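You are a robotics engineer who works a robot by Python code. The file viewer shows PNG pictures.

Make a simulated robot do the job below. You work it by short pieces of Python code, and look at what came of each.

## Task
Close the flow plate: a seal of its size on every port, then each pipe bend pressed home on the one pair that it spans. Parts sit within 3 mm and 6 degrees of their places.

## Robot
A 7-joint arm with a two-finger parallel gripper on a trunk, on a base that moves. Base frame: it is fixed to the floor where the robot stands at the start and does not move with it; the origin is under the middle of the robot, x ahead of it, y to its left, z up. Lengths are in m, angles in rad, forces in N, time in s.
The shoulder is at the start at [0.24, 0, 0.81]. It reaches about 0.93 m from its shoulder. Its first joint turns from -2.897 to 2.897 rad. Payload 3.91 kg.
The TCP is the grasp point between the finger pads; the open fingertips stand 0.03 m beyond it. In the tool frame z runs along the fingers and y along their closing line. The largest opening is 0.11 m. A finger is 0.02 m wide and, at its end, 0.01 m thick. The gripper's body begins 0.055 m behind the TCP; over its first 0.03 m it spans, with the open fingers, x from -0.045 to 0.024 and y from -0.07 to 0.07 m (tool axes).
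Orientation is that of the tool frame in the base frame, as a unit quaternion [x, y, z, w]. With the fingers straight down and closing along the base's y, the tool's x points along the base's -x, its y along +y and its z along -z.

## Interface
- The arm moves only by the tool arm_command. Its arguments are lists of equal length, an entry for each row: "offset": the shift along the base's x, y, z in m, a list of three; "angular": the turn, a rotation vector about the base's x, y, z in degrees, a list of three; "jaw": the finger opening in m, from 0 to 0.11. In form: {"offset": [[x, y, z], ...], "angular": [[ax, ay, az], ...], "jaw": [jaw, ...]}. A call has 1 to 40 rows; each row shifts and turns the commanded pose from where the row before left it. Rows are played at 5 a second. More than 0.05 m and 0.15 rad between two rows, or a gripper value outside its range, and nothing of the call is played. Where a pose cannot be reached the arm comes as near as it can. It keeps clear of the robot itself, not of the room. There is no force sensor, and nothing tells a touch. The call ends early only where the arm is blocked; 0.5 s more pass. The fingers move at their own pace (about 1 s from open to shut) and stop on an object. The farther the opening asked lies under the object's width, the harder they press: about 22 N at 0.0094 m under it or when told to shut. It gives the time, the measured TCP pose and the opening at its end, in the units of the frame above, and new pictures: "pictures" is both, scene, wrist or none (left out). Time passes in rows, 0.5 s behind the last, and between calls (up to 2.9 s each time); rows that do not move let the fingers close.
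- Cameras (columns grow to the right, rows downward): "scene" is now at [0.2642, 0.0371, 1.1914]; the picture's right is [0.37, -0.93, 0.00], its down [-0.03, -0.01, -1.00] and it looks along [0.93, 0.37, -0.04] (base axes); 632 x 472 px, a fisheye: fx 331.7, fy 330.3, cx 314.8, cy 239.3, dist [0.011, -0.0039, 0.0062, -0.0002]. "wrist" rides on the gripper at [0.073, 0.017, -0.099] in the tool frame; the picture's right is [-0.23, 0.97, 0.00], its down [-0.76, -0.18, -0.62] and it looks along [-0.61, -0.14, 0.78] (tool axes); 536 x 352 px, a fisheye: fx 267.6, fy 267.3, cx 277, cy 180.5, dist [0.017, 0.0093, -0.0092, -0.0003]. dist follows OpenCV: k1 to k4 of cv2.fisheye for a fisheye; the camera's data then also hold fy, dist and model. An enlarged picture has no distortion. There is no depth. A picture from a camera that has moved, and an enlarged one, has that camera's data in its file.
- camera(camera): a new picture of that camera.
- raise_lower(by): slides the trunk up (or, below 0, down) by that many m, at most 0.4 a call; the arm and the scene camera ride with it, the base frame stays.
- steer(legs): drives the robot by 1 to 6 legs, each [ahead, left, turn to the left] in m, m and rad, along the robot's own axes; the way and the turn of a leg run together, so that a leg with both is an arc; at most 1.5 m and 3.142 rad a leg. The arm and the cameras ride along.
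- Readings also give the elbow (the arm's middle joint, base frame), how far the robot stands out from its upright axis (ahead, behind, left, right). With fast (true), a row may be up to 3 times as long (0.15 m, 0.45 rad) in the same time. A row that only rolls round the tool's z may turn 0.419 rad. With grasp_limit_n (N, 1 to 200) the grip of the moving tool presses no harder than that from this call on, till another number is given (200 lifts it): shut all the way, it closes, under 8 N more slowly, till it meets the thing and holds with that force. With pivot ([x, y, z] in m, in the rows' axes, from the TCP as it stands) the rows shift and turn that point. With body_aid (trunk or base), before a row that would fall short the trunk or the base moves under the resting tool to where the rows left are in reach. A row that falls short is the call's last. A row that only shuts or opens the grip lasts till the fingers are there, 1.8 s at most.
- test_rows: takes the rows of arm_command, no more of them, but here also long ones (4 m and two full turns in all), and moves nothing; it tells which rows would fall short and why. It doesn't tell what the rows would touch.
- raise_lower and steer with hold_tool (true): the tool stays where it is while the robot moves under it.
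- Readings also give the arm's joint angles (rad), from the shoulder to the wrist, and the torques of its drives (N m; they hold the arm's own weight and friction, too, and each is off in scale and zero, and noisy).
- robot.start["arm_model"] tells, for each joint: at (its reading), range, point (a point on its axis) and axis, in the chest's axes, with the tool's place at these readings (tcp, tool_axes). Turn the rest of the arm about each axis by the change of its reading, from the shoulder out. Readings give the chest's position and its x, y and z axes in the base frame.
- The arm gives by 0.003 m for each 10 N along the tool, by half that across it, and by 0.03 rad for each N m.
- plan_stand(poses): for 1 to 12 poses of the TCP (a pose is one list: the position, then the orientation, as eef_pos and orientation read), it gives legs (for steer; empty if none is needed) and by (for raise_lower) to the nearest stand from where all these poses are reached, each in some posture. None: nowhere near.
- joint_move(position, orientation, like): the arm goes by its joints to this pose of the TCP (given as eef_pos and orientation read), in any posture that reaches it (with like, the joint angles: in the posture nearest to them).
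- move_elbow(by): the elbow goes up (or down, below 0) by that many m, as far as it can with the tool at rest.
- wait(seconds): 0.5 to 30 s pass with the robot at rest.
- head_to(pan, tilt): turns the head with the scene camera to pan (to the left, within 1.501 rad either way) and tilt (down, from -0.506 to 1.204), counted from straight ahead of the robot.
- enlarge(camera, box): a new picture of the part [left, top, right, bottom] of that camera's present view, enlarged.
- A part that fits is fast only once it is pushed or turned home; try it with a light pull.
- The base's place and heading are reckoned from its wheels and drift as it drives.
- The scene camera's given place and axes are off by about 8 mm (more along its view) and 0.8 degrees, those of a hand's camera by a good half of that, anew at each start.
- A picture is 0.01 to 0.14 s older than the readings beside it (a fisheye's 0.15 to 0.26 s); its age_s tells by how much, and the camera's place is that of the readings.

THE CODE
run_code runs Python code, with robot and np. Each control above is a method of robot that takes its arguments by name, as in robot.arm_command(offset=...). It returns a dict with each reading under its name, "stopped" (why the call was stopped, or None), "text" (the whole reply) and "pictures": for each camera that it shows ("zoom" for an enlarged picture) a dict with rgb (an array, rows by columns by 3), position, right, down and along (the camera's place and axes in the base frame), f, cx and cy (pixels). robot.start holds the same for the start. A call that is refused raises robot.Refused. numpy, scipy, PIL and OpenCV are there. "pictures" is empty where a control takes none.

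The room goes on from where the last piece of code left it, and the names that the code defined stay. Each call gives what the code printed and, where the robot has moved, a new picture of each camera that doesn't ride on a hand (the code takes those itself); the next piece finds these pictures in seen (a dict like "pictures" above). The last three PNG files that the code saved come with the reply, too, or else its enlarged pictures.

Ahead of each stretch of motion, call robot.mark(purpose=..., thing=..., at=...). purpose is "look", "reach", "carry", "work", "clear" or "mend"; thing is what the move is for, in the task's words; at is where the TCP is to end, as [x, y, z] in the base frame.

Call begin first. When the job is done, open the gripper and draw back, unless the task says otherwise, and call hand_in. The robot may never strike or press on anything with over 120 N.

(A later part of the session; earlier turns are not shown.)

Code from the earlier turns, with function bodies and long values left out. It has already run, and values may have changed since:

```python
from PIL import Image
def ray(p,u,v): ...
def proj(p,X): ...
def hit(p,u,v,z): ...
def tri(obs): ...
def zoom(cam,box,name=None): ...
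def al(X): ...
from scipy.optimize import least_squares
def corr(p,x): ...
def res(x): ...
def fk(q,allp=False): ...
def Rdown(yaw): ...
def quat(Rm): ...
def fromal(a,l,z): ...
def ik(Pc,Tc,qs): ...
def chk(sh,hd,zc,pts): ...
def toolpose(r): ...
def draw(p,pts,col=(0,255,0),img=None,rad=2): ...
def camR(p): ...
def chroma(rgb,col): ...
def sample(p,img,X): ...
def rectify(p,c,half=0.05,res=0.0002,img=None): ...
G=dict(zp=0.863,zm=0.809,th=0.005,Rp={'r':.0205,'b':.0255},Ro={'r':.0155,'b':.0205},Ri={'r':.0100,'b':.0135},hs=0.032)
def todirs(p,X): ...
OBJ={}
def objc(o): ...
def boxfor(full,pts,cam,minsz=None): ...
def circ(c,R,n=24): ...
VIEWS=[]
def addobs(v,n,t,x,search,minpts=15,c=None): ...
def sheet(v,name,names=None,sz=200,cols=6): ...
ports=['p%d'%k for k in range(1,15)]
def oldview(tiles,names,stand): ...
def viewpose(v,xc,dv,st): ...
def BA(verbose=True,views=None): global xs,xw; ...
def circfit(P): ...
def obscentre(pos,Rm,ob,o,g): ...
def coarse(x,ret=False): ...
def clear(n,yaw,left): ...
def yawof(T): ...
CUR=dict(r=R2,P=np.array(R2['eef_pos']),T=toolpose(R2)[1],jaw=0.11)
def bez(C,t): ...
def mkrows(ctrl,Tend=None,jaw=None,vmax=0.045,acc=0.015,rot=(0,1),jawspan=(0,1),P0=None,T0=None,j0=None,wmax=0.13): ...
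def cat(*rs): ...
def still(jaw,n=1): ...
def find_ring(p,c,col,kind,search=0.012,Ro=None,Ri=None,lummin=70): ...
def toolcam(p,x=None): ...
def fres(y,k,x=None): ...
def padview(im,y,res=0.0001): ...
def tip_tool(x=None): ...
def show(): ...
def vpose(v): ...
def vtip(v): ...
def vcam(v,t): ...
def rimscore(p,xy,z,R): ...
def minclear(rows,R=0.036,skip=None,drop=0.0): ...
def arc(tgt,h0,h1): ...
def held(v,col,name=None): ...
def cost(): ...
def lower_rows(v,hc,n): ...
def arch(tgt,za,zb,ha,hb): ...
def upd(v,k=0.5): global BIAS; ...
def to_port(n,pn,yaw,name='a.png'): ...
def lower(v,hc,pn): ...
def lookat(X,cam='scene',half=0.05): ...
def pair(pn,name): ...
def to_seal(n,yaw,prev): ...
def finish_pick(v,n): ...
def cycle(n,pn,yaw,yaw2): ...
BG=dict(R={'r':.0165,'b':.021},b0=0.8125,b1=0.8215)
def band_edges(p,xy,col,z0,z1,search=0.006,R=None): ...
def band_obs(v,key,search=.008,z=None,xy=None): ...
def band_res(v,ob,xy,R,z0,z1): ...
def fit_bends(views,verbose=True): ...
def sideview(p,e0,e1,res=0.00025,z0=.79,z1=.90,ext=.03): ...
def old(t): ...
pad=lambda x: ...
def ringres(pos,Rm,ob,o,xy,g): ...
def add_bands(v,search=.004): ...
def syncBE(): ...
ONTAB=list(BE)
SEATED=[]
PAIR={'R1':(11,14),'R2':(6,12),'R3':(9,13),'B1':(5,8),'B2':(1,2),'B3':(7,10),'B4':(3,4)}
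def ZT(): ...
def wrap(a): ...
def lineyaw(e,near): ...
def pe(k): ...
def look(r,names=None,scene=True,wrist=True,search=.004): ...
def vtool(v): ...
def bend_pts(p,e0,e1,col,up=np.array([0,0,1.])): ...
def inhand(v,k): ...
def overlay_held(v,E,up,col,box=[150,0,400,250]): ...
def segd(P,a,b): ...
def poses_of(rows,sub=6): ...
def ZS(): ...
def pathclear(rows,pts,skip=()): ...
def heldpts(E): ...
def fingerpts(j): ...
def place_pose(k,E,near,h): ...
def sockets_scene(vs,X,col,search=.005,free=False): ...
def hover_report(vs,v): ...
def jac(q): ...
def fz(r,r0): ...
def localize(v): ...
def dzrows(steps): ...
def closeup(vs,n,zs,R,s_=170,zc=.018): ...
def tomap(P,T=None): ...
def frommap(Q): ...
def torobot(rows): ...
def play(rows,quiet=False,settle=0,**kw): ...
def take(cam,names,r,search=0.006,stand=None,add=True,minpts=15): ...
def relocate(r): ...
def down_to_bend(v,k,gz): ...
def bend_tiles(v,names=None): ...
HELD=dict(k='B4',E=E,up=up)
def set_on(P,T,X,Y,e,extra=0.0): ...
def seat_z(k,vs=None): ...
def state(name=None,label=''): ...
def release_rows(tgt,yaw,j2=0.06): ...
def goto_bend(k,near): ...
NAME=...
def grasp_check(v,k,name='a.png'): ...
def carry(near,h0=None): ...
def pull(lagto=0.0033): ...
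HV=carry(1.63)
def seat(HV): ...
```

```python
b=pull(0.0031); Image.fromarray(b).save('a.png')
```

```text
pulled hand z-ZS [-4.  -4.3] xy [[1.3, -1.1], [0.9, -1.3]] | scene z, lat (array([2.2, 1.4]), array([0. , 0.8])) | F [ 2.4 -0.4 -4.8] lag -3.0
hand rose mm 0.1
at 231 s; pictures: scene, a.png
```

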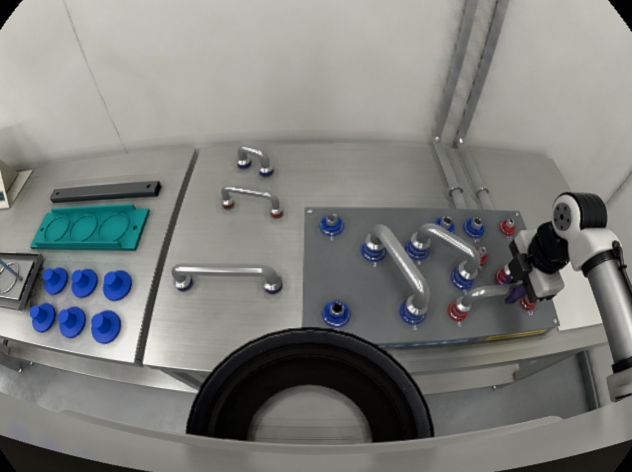

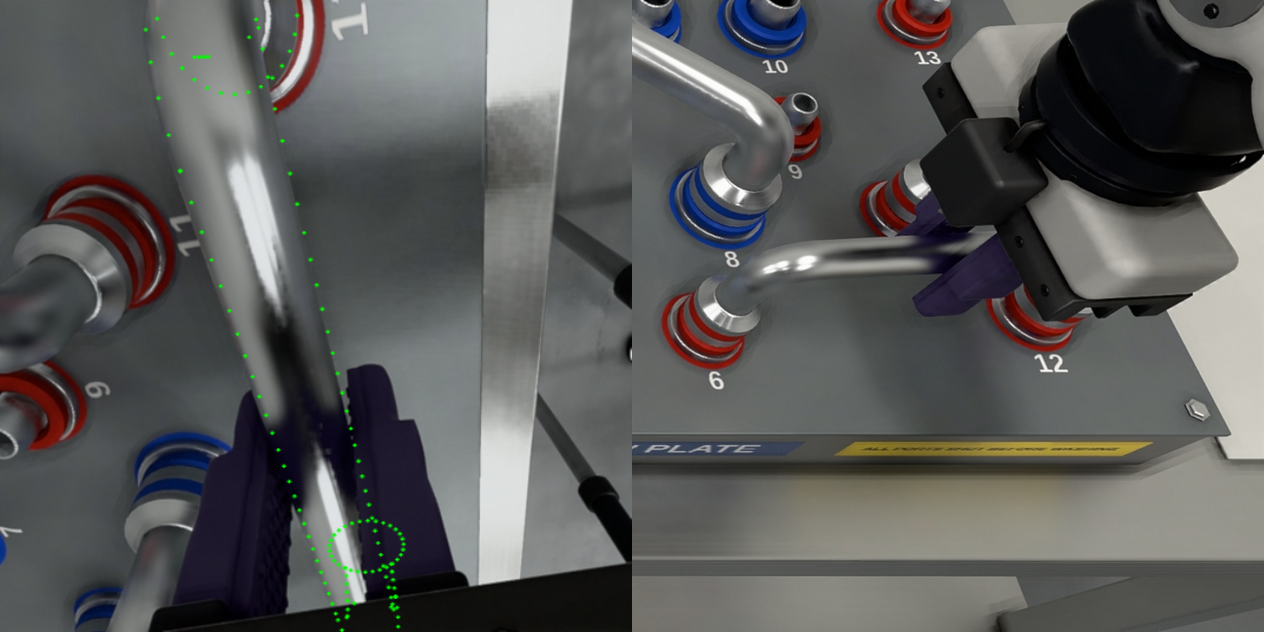

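```python
v=goto_bend('R3',1.34)
print(seat_z('R2'))
grasp_check(v,'R3')
```

```text
R3 1.34 19 [(18.5, 'R3'), (21.7, 'sB1'), (31.2, 'sB4'), (18.5, 'R3')] every row is in reach
t 236.5 n 21 P [0.9108 0.714  0.9296] err mm [-0.4  1.5 -0.4] rot [-1.1 -4.3  4.5] gap 0.0595 q [0.503, 1.686, -1.693, 1.613, 1.679, -1.445, -0.251]
scene ['p1', 'p6', 'p8', 'p10', 'p11', 'p12', 'p13', 'p14', 'B2_0', 'B2_1', 'R3_0', 'R3_1', 'B3_1']
wrist ['B2_0', 'R3_0', 'B3_0', 'B3_1']
(array([2.1, 1.9]), array([0. , 0.5]))
shift [  0.3  -1.9 -55.1] rot [ 0.5  1.9 -5.3]
t 238.0 n 7 P [0.911  0.7113 0.8752] err mm [-0.4  0.8  0.3] rot [-0.1 -7.6  1.1] gap 0.0406 q [0.497, 1.627, -1.765, 1.607, 1.618, -1.375, -0.241]
wrist ['R3_0', 'B3_0', 'B3_1']
[[ 64.4   0.1  75.2]
 [-65.8   0.6  75.2]] [-0.     -0.0051 -1.    ] [ 0.4  0.1  1.1  0.3 -0.2 -0.3]
at 238 s; pictures: scene, a.png
```

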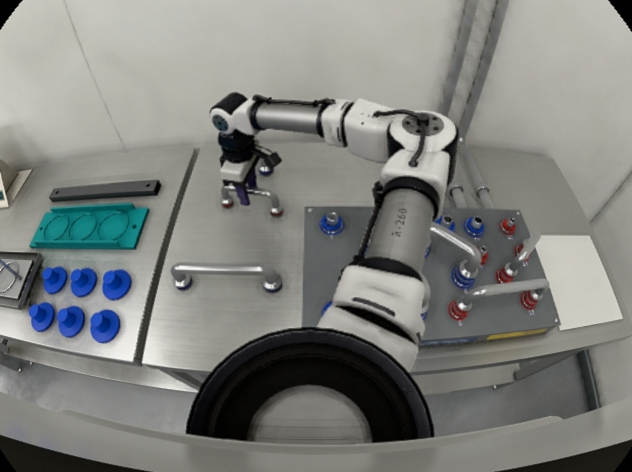

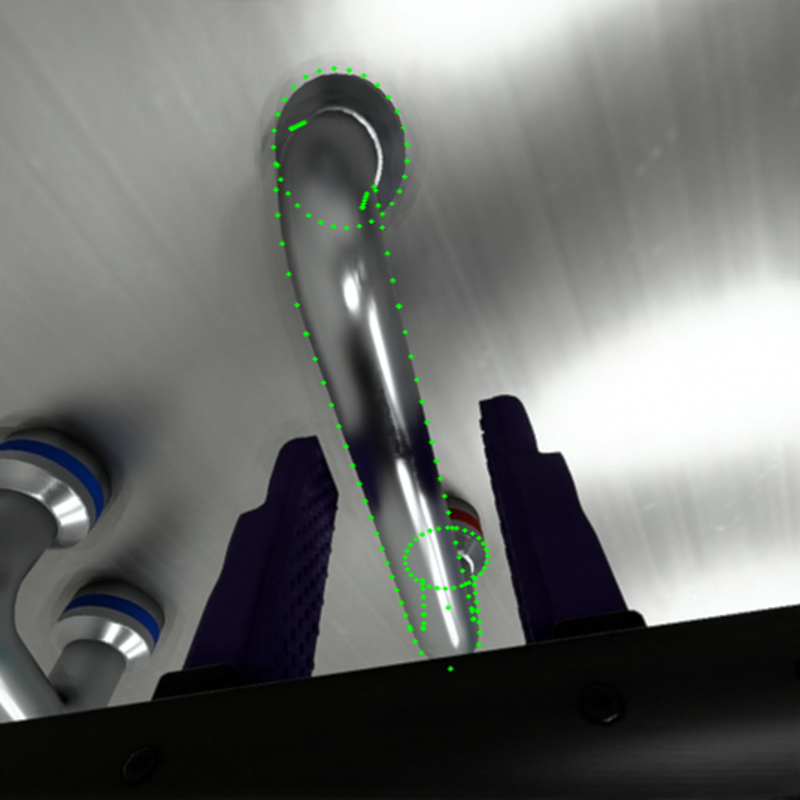

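```python
HV=carry(2.22)
```

```text
21 0.945 1.11 1.08 [(16.4, 'sB1'), (26.5, 'sR1'), (34.4, 'sB4')] every row is in reach
gap 0.0177
t 243.5 n 23 P [0.9919 0.1426 0.9762] err mm [ 1.2  1.3 -2.5] rot [ 3.9 -1.1  0.8] gap 0.0177 q [1.583, 1.578, -1.471, 1.566, 1.581, -1.667, -2.236]
scene ['p1', 'p2', 'p3', 'p4', 'p5', 'p6', 'p8', 'p10', 'p11', 'p12', 'p14', 'B2_0', 'B2_1', 'B3_0', 'B3_1']
wrist ['p7', 'p10', 'p11', 'p12', 'p13', 'p14']
wrist: port - socket [[-1.8, -0.4], [-1.7, -0.3]] over top [9.3 9.4]
scene: port - socket [[nan, nan], [-4.0, 0.6]]  dv [ 0.5  0.3 -0.5 -0.1  0.2  0.7]
at 244 s; pictures: scene, a.png, b.png
```

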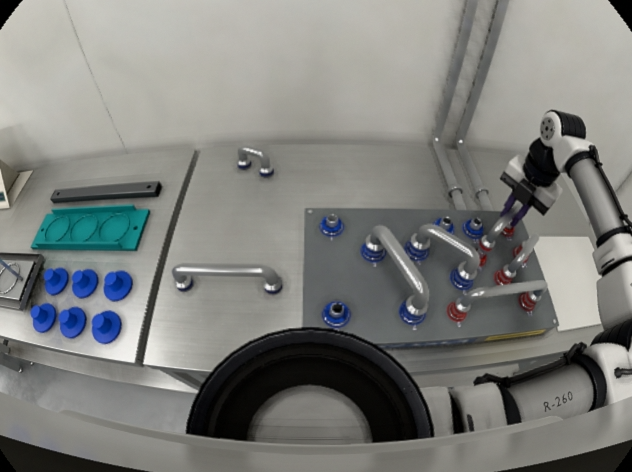

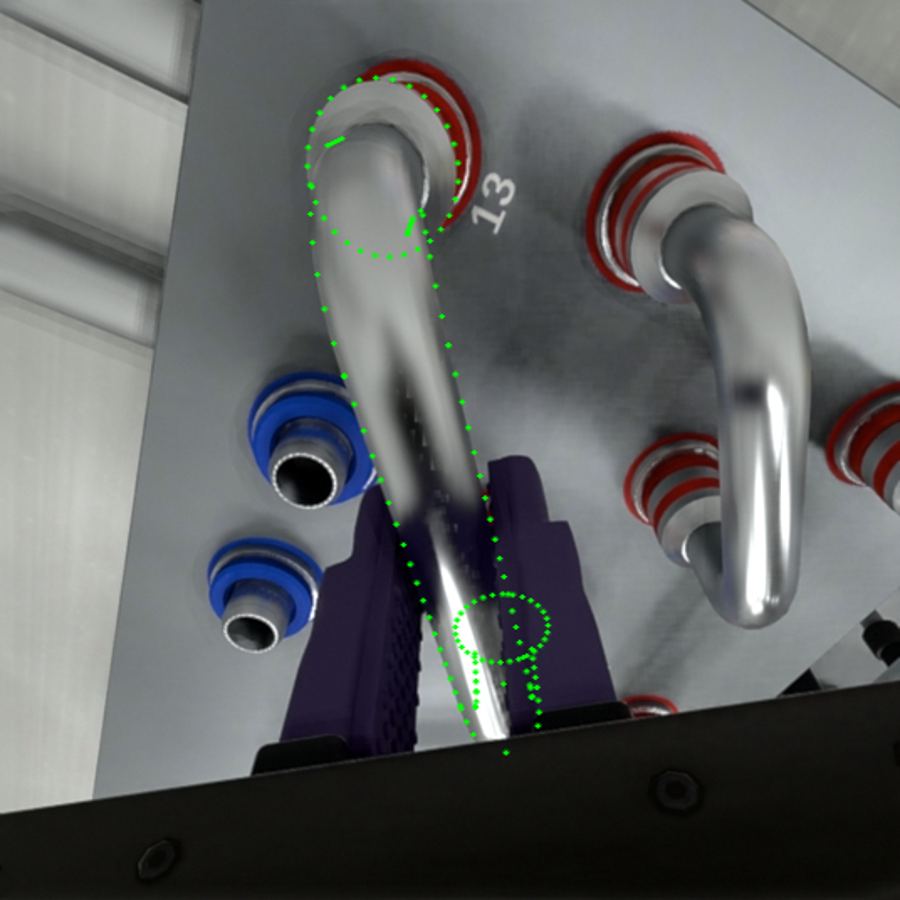

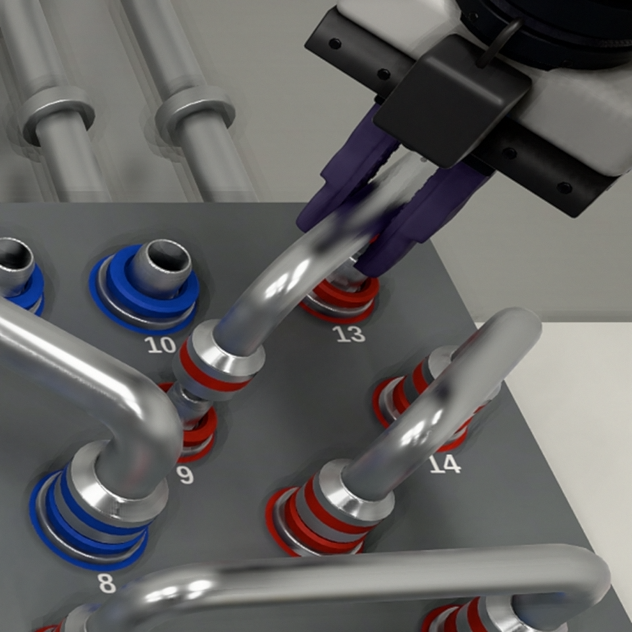

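```python
def seat(HV):
    k=HELD['k']; r=set_on(*HV,extra=0.0)
    state(None,'set on'); assert HELD['hz'].max()<0.008 and HELD['F'][2]<22
    robot.mark(purpose='work',thing='press '+NAME[k]+' home',at=frommap(CUR['P']-[0,0,.004]))
    play(dzrows([-.004,-.004,-.003,-.002]),settle=2,quiet=True)
    a=state(None,'pressed'); b=pull(0.0031)
    Image.fromarray(np.vstack([a,b])).save('a.png')
seat(HV)
```

```text
scene-wrist along 2.5 across 0.1
shift [-2.3 -0.4] dz -25.4 rot [ 1.2 -2.1 -1.4]
t 245.0 n 7 P [0.99   0.1421 0.9509] err mm [ 1.6  1.1 -2.5] rot [ 2.2 -0.9  2.3] gap 0.0177 q [1.593, 1.541, -1.497, 1.583, 1.543, -1.642, -2.232]
set on hand z-ZS [2.7 2.5] xy [[-0.4, 0.2], [-0.4, 0.1]] | scene z, lat (array([5.2, nan]), array([0.3, nan])) | F [ 1.3 -0.9  1.2] lag -2.5
pressed hand z-ZS [-0.1 -1.2] xy [[0.4, 0.3], [0.2, 0.1]] | scene z, lat (array([2.1, nan]), array([0.1, nan])) | F [ 3.6 -0.6 26.8] lag 9.3
pulled hand z-ZS [-0.8 -0.8] xy [[-0.0, 0.3], [-0.2, 0.1]] | scene z, lat (array([2.1, nan]), array([0.2, nan])) | F [-0.5  0.  -4.1] lag -3.1
hand rose mm 0.0
at 247 s; pictures: scene, a.png
```

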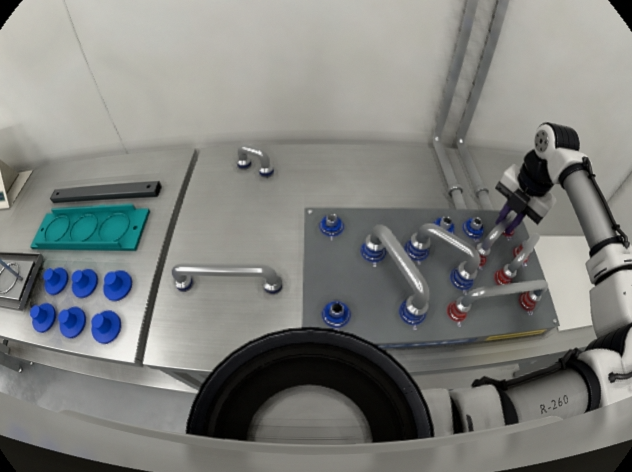

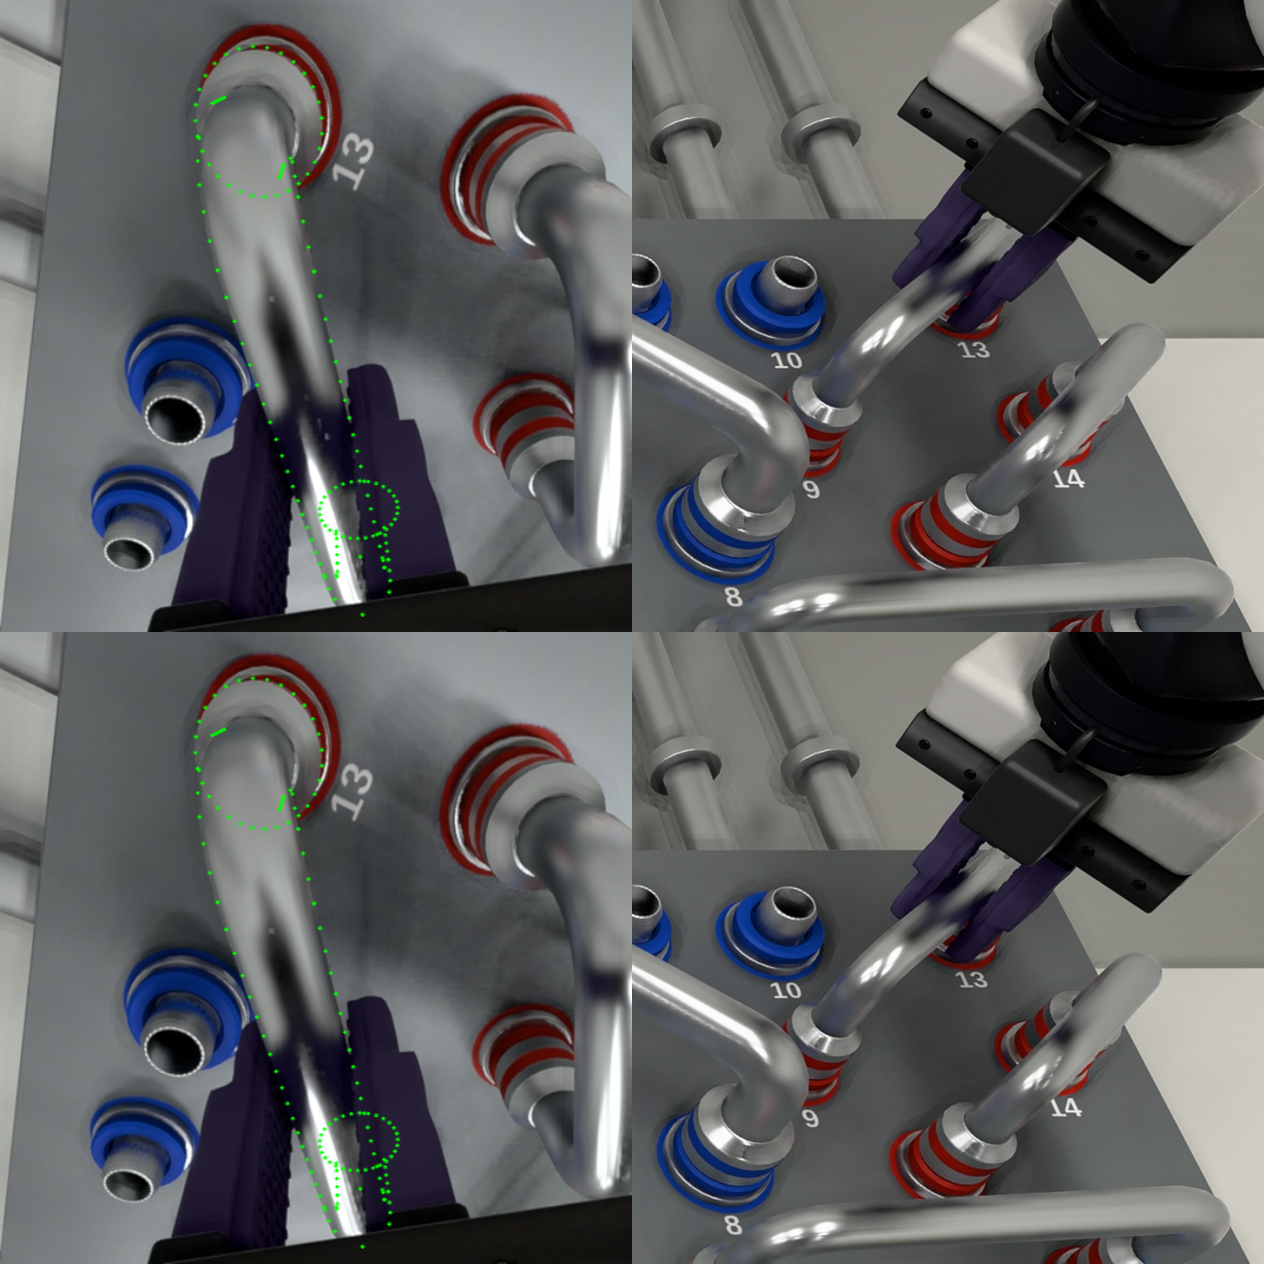

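```python
v=goto_bend('B3',1.11)
print(seat_z('R3'))
grasp_check(v,'B3')
```

```text
B3 1.11 20 [(17.3, 'sR1'), (18.5, 'B3'), (32.3, 'p14'), (5.4, 'sR1')] every row is in reach
t 252.7 n 22 P [1.0503 0.7787 0.9316] err mm [3.4 0.5 1.6] rot [-1.5 -1.4  5.8] gap 0.0597 q [0.108, 1.574, -1.597, 0.705, 1.59, -1.56, -0.517]
scene ['p3', 'p4', 'p5', 'p6', 'p8', 'p10', 'p11', 'p12', 'p14', 'B2_0', 'B2_1', 'B3_0', 'B3_1']
wrist ['B3_0']
(array([2.2, 1.9]), array([0.1, 0.2]))
shift [ -2.7  -0.9 -57.9] rot [ 5.6  1.1 -4.3]
t 254.2 n 7 P [1.0463 0.778  0.8737] err mm [2.2 0.6 1.6] rot [-2.6  1.6  1.6] gap 0.0468 q [0.119, 1.485, -1.597, 0.723, 1.538, -1.487, -0.499]
wrist ['B3_0', 'B3_1']
[[ 37.2  -1.5  73.1]
 [-37.9  -1.1  73.3]] [-0.0027  0.0023 -1.    ] [-0.4 -0.4  1.   0.1  0.1 -0.5]
at 254 s; pictures: scene, a.png
```

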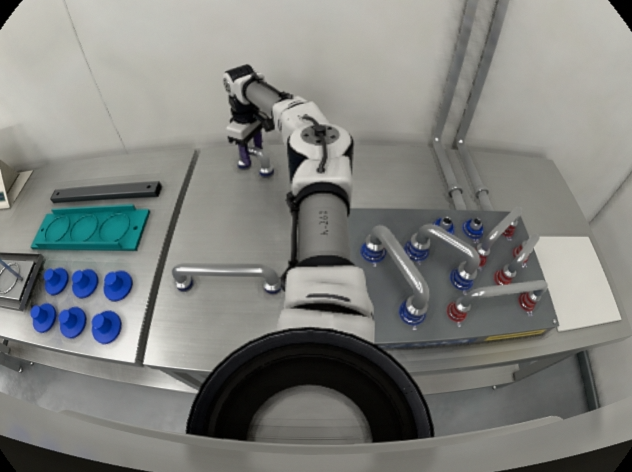

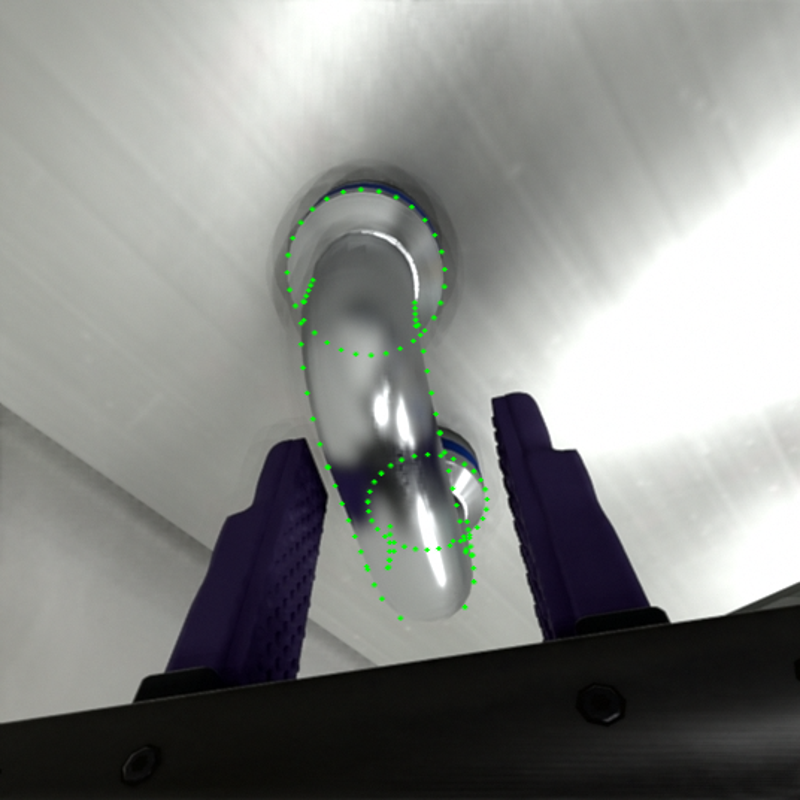

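```python
HV=carry(1.56)
```

```text
19 0.945 1.03 1.02 [(21.2, 'sR3'), (41.9, 'plate'), (43.2, 'p9')] every row is in reach
gap 0.0246
t 259.6 n 21 P [0.9953 0.2284 0.9756] err mm [ 0.4 -0.1 -1.1] rot [-3.9 -2.2  1. ] gap 0.0246 q [1.491, 1.6, -1.503, 1.684, 1.602, -1.634, -1.363]
scene ['p1', 'p2', 'p3', 'p4', 'p5', 'p6', 'p8', 'p10', 'p11', 'p12', 'p14', 'B2_0', 'B2_1']
wrist ['p5', 'p6', 'p8', 'p9', 'p10']
wrist: port - socket [[-1.3, 0.8], [-1.1, 0.5]] over top [11.5 10.8]
scene: port - socket [[-3.3, 1.2], [-3.1, 0.7]]  dv [ 0.3 -0.7 -0.6  0.1 -0.5  1.2]
at 260 s; pictures: scene, a.png, b.png
```

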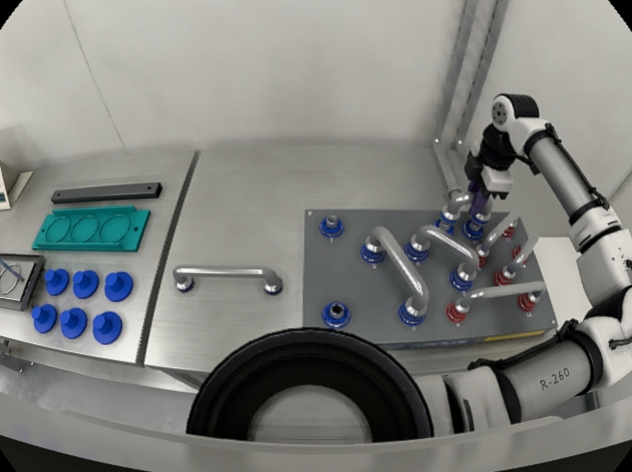

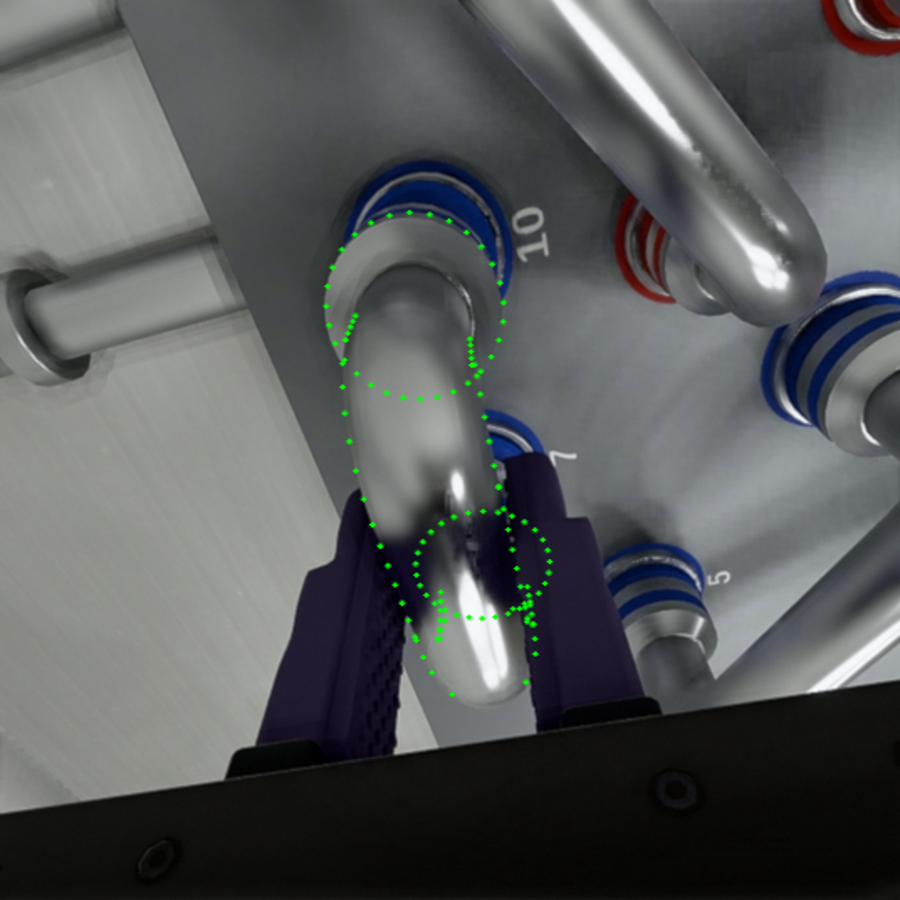

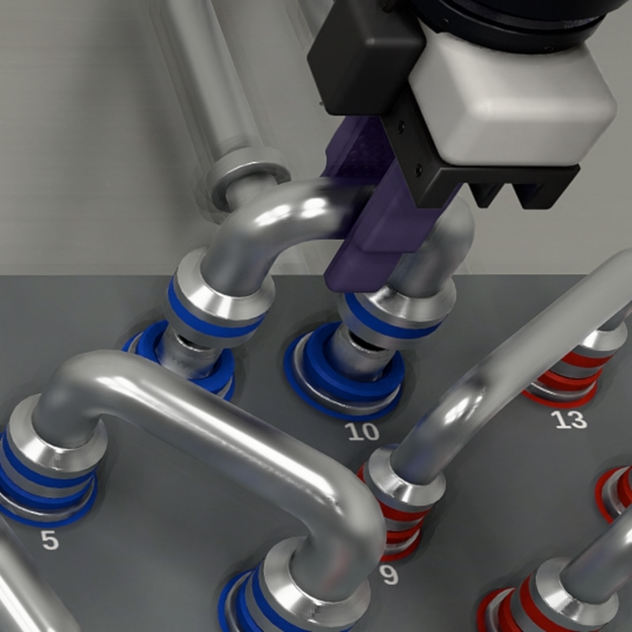

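```python
seat(HV)
```

```text
scene-wrist along 2.0 across 0.3
shift [-0.9  0.1] dz -27.2 rot [ 6.9  8.5 -1.9]
t 261.3 n 7 P [0.9957 0.2281 0.9506] err mm [ 1.8 -0.5  1. ] rot [-4.  -0.7  1.8] gap 0.0246 q [1.487, 1.56, -1.532, 1.676, 1.573, -1.616, -1.368]
set on hand z-ZS [1.  1.2] xy [[0.2, -0.1], [0.1, 0.1]] | scene z, lat (array([3.5, 3.2]), array([0.4, 0.1])) | F [ 0.8 -0.4  5.2] lag 1.0
pressed hand z-ZS [-2.8 -2.7] xy [[0.9, 0.2], [0.7, 0.4]] | scene z, lat (array([1.8, 1.8]), array([0.3, 0. ])) | F [ 3.5 -1.  25.9] lag 9.2
pulled hand z-ZS [-3.2 -2.9] xy [[0.6, 0.3], [0.3, 0.6]] | scene z, lat (array([1.8, 1.8]), array([0.4, 0.1])) | F [-0.3  2.2 -2.6] lag -3.1
hand rose mm 0.0
at 264 s; pictures: scene, a.png
```

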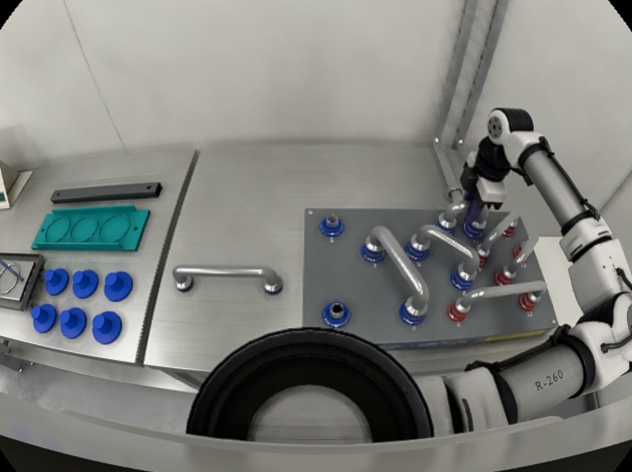

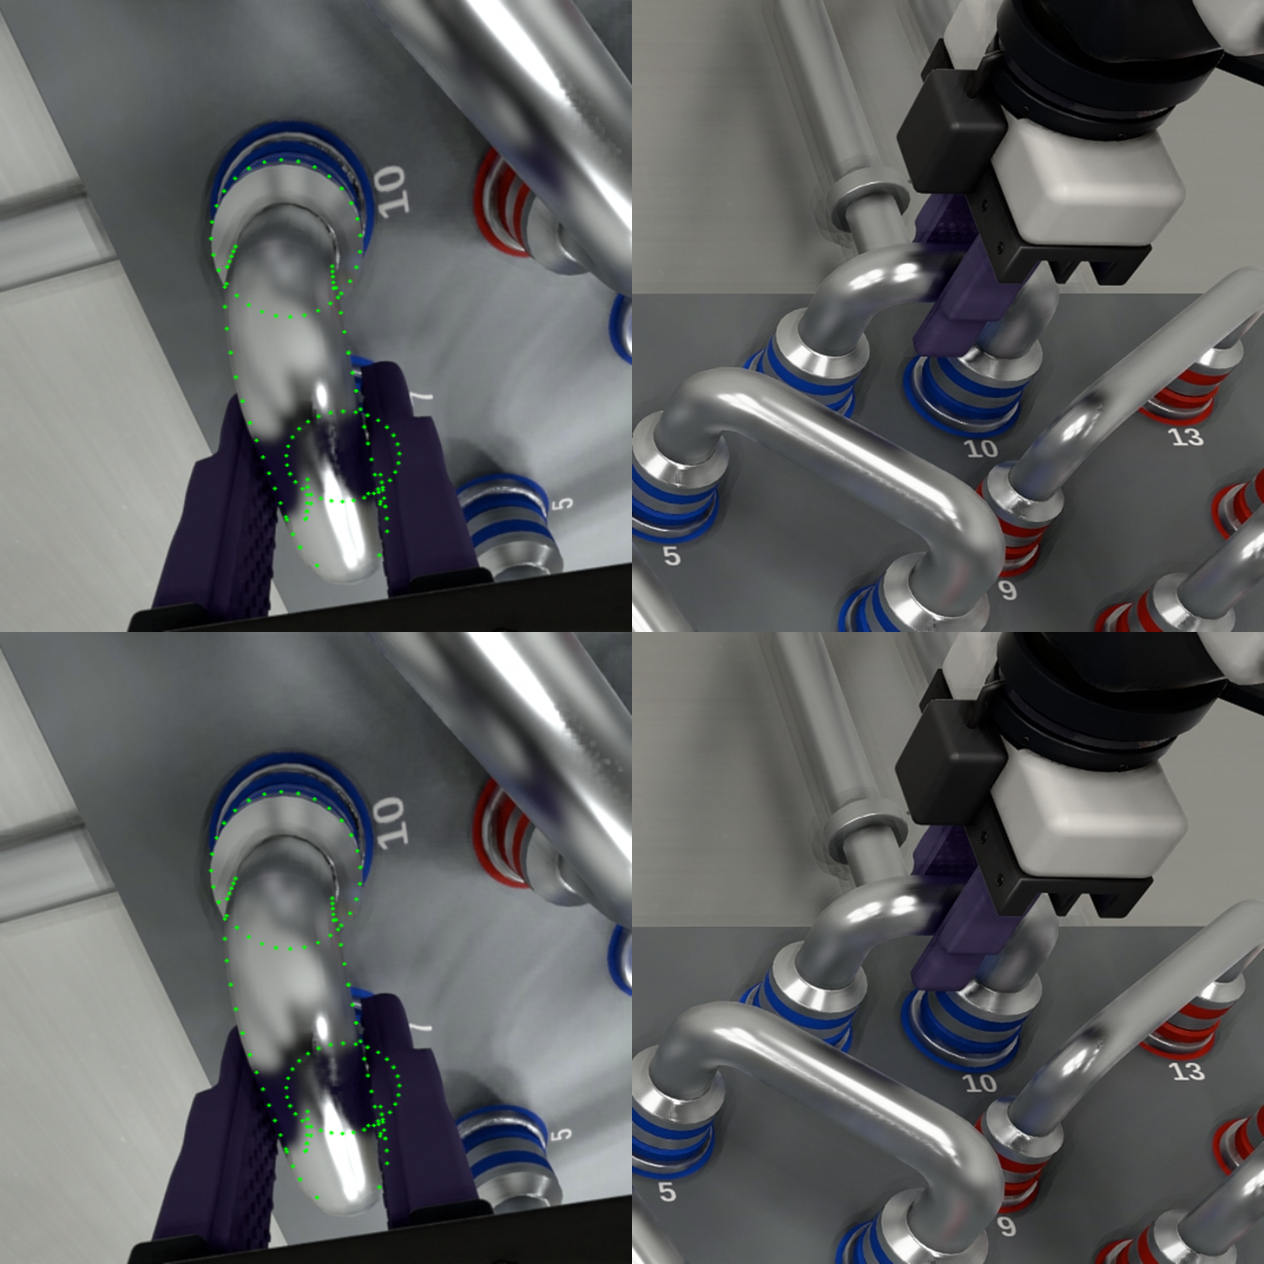

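```python
v=goto_bend('B2',1.58)
grasp_check(v,'B2')
```

```text
B2 1.58 17 [(18.5, 'B2'), (28.4, 'p10'), (28.4, 'p7'), (18.5, 'B2')] every row is in reach
t 268.6 n 19 P [0.7065 0.6613 0.9297] err mm [ 2.6 -0.8 -0.3] rot [-3.9 -2.2 -2.9] gap 0.0596 q [0.59, 1.686, -1.646, 2.267, 1.609, -1.443, 0.096]
scene ['p1', 'p6', 'p8', 'p10', 'p11', 'p12', 'p14', 'B2_0', 'B2_1']
wrist ['B2_0']
shift [ -2.3  -0.1 -55.2] rot [3.  3.7 3. ]
t 270.1 n 7 P [0.7035 0.6608 0.8743] err mm [ 1.9 -1.2 -0.5] rot [ 0.9 -1.5  4.1] gap 0.0466 q [0.576, 1.618, -1.78, 2.262, 1.47, -1.375, 0.108]
wrist ['B2_0']
[[101.1  -1.2  73.8]
 [-99.   -2.1  75.1]] [-0.0062 -0.0026 -1.    ] [-0.2  0.9  0.9  0.5  0.2 -0.1]
at 270 s; pictures: scene, a.png
```

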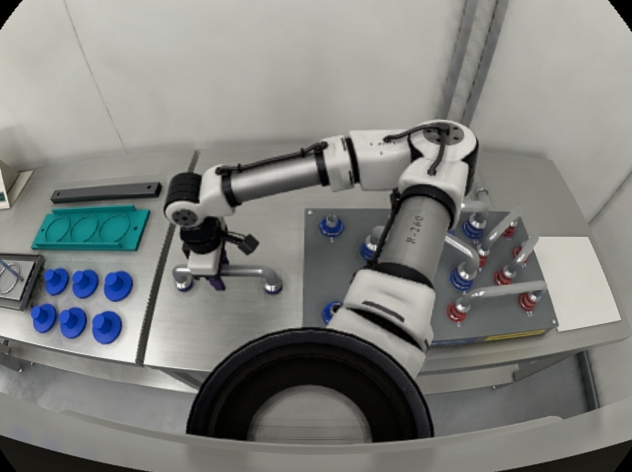

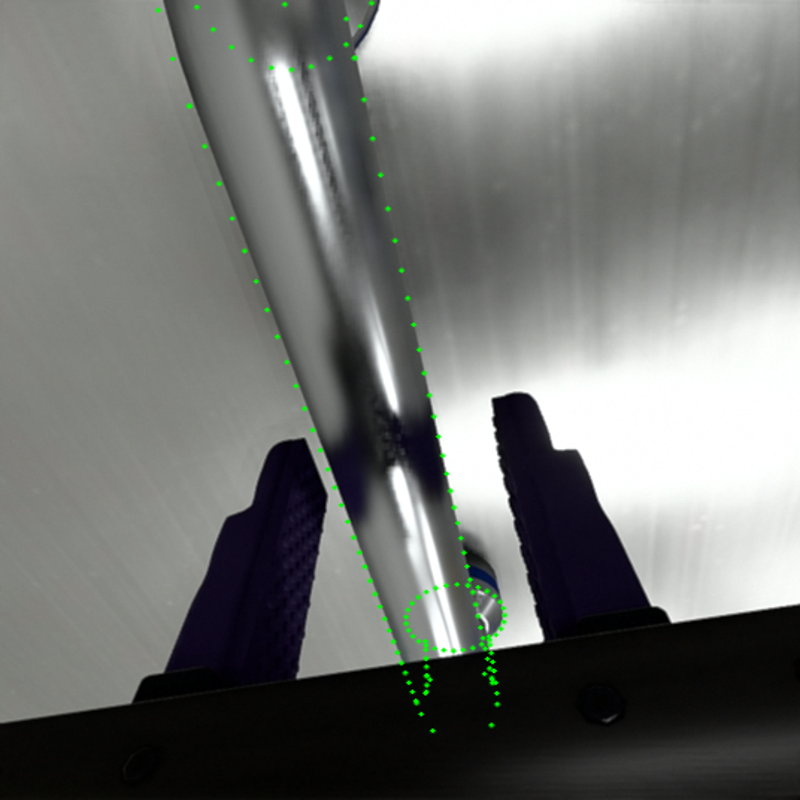

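```python
HELD['E'][:,1]=HELD['E'][:,1].mean()
def look(r,names=None,scene=True,wrist=True,search=.004):
    out=[]
    for cam in ['scene']*scene+['wrist']*wrist:
        v=take(cam,names or ports,r,search=search,minpts=18)
        v['bt']={}
        if ONTAB: bend_tiles(v,ONTAB); add_bands(v,search)
        out.append(v)
        if not v['obs']: VIEWS.pop(); v['dv']=np.zeros(6)
        print(cam,list(v['obs']))
    return out
HV=carry(0.02)
```

```text
26 0.945 1.03 1.02 [(34.1, 'plate'), (47.9, 'sB4'), (56.5, 'p3')] every row is in reach
gap 0.0248
t 276.8 n 28 P [0.801  0.4586 0.9776] err mm [ 0.8  0.  -0.4] rot [-2.  -0.4  6.8] gap 0.0248 q [1.316, 1.789, -1.532, 2.379, 1.749, -1.44, 1.028]
scene ['p2', 'p3', 'p4', 'p5', 'p6', 'p8', 'p10', 'p11', 'p14']
wrist ['p3', 'p4', 'p9', 'p13']
wrist: port - socket [[-1.9, 1.3], [-1.4, 0.4]] over top [11.8 10.2]
scene: port - socket [[-2.8, 0.5], [nan, nan]]  dv [-0.1  1.  -1.1  0.2 -2.   0.8]
at 277 s; pictures: scene, a.png, b.png
```

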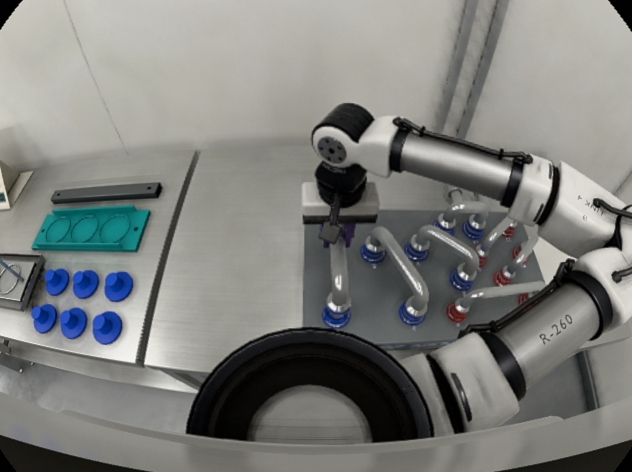

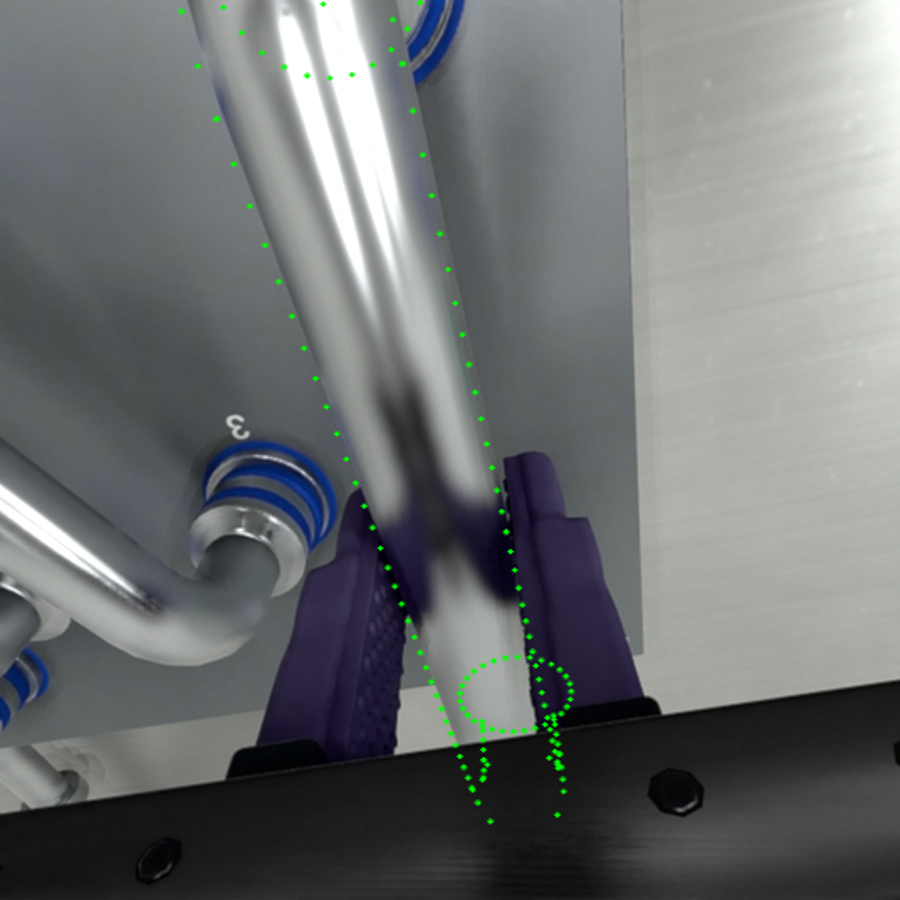

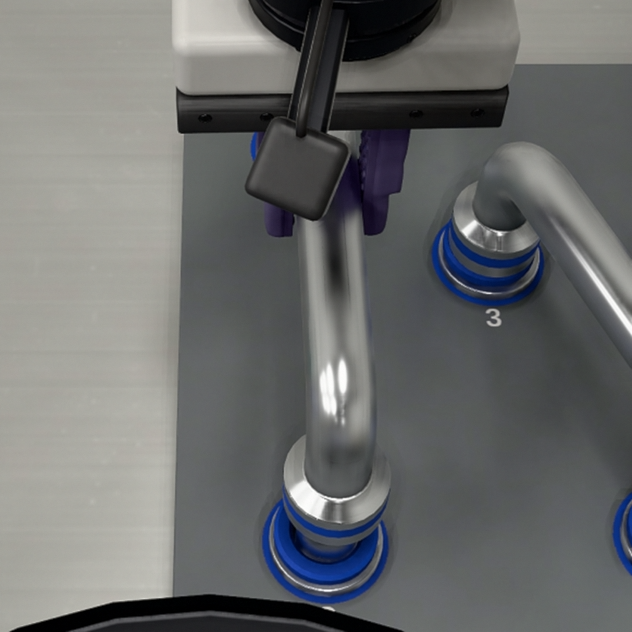

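```python
seat(HV)
```

```text
scene-wrist along 1.0 across 0.6
shift [-2.3  0.3] dz -27.0 rot [ 2.2 -7.4 -5.6]
t 278.3 n 7 P [0.8003 0.4597 0.9516] err mm [2.4 0.8 0.6] rot [-4.9  0.7  2.2] gap 0.0248 q [1.3, 1.758, -1.606, 2.391, 1.667, -1.412, 1.061]
set on hand z-ZS [1.3 1. ] xy [[0.2, 0.3], [0.3, -0.3]] | scene z, lat (array([nan, 3.6]), array([nan, 0.9])) | F [-1.3 -1.3  5.1] lag 0.6
pressed hand z-ZS [-6.5 -5. ] xy [[1.1, -0.2], [1.3, -0.9]] | scene z, lat (array([nan,  2.]), array([nan, 0.5])) | F [ 0.5 -2.8 26.8] lag 6.2
pulled hand z-ZS [-5.9 -5.3] xy [[0.9, -0.3], [1.1, -1.1]] | scene z, lat (array([nan, 1.5]), array([nan, 0.3])) | F [ 0.  -3.3 -2.8] lag -3.1
hand rose mm 0.0
at 281 s; pictures: scene, a.png
```

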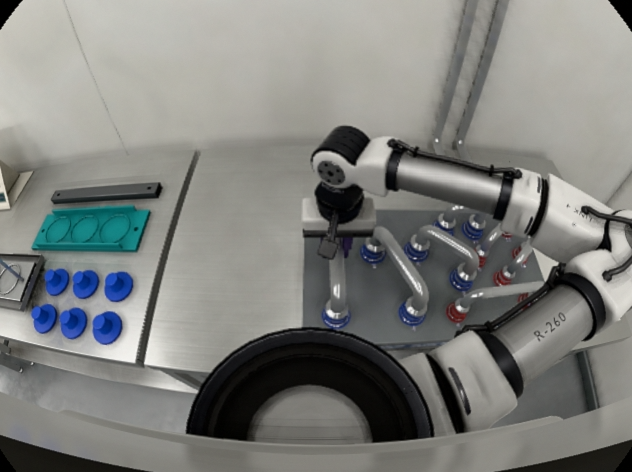

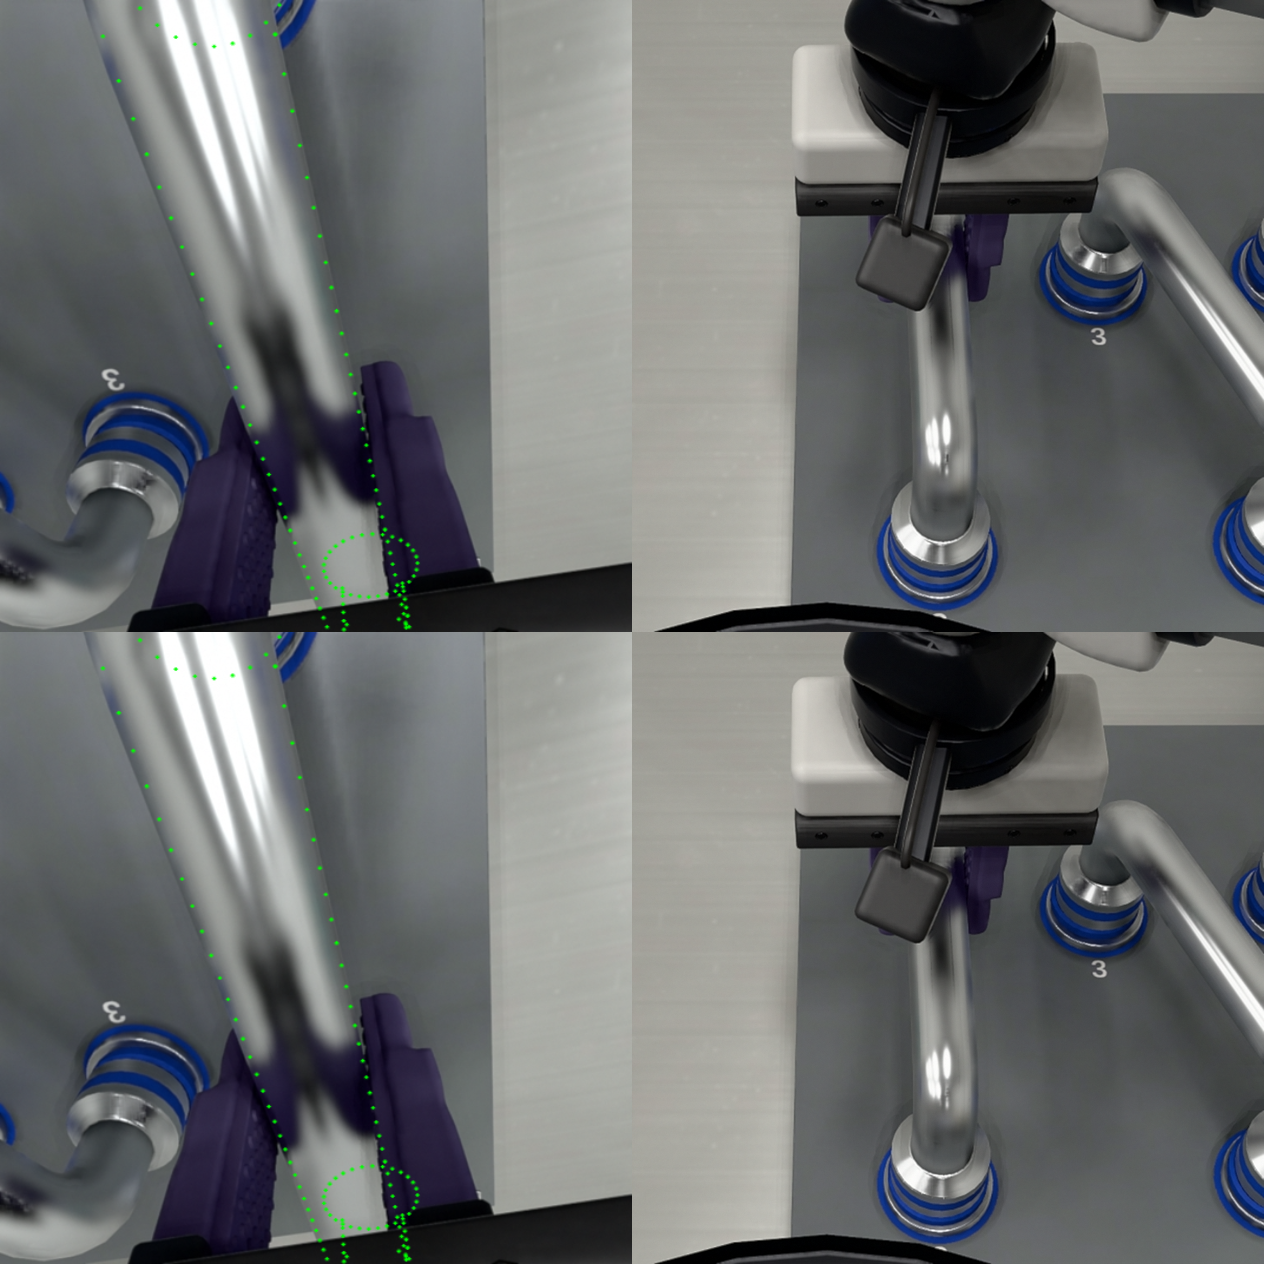

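```python
SEATED.append('B2'); j=0.045
tgt=fromal(0.93,0.24,1.12)
def path(P0):
    a=np.r_[P0[:2],1.0]; return np.vstack([P0,[bez([a,np.r_[a[:2],1.08],tgt],t) for t in np.linspace(0,1,100)]])
rows=mkrows(path,None,0.09,jawspan=(.4,1),acc=0.012,j0=j)
print(pathclear(rows,fingerpts(j),skip=['B2']),robot.test_rows(**torobot(rows))['text'])
robot.mark(purpose='clear',thing='long blue pipe bend',at=frommap(tgt))
play(still(j),quiet=True)
r=play(rows,settle=2)
vs=take('scene',ports,r,search=.003,minpts=18,add=False); localize(vs)
for k in SEATED: print(k,PAIR[k],seat_z(k,vs))
v=take('wrist',ports,r,search=.003,minpts=18,add=False); localize(v); print(list(v['obs']))
def seat_w(k):
    out=[]; full=vcam(v,v['full']); d0=G['zm']+BG['d0']-ZT(); d1=G['zm']+BG['d1']-ZT(); col=k[0].lower()
    for e in pe(k):
        x=np.r_[e,ZS()+.002]; uv=proj(full,x)
        if not(8<uv[0]<528 and 8<uv[1]<344): out.append(None); continue
        t=zoom('wrist',boxfor(full,circ(x,.03),'wrist')); p=vcam(v,t); f=band_edges(p,e,col,x[2]+d0,x[2]+d1,.002)
        if f is None: out.append(None); continue
        ob=[todirs(p,q) if len(q) else np.zeros((0,3)) for q in f[1:]]
        s_=least_squares(lambda y:band_res(v,ob,e,BG['R'][col],y[0]+d0,y[0]+d1),[x[2]],loss='cauchy',x_scale=.001); out.append(round(float(s_.x[0]-ZS())*1000,1))
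    return out
for k in SEATED: print('wrist',k,seat_w(k))
Image.fromarray(v['full']['rgb']).resize((1072,704)).save('a.png')
Image.fromarray(np.hstack([zoom('scene',[300,190,450,340])['rgb'],zoom('scene',[415,190,565,340])['rgb']])).save('b.png')
full=vcam(v,v['full']); Image.fromarray(zoom('wrist',boxfor(full,circ(np.r_[OBJ['p1']['xy'],.88],.04),'wrist'))['rgb']).save('c.png')
```

```text
[(39.7, 'sB4'), (40.6, 'p3'), (56.8, 'plate')] every row is in reach
t 283.8 n 11 P [0.7805 0.5645 1.1195] err mm [ 3.   0.6 -0.5] rot [-2.6 -0.9  0.3] gap 0.0903 q [0.984, 1.899, -1.199, 2.171, 2.044, -1.67, 1.257]
R1 (11, 14) (array([nan, nan]), array([nan, nan]))
B4 (3, 4) (array([2.1, nan]), array([ 0., nan]))
B1 (5, 8) (array([1.8, nan]), array([ 0., nan]))
R2 (6, 12) (array([nan,  2.]), array([nan, 0.4]))
R3 (9, 13) (array([nan, nan]), array([nan, nan]))
B3 (7, 10) (array([1.9, 1.9]), array([0.3, 0.1]))
B2 (1, 2) (array([1.8, 1.9]), array([0.4, 0.4]))
['p1', 'p3', 'p4', 'p7', 'p8', 'p10', 'p13']
wrist R1 [2.0, 1.9]
wrist B4 [2.1, 1.6]
wrist B1 [1.8, 1.7]
wrist R2 [2.1, None]
wrist R3 [None, 2.0]
wrist B3 [1.7, 1.9]
wrist B2 [2.1, None]
at 284 s; pictures: scene, a.png, b.png, c.png
```

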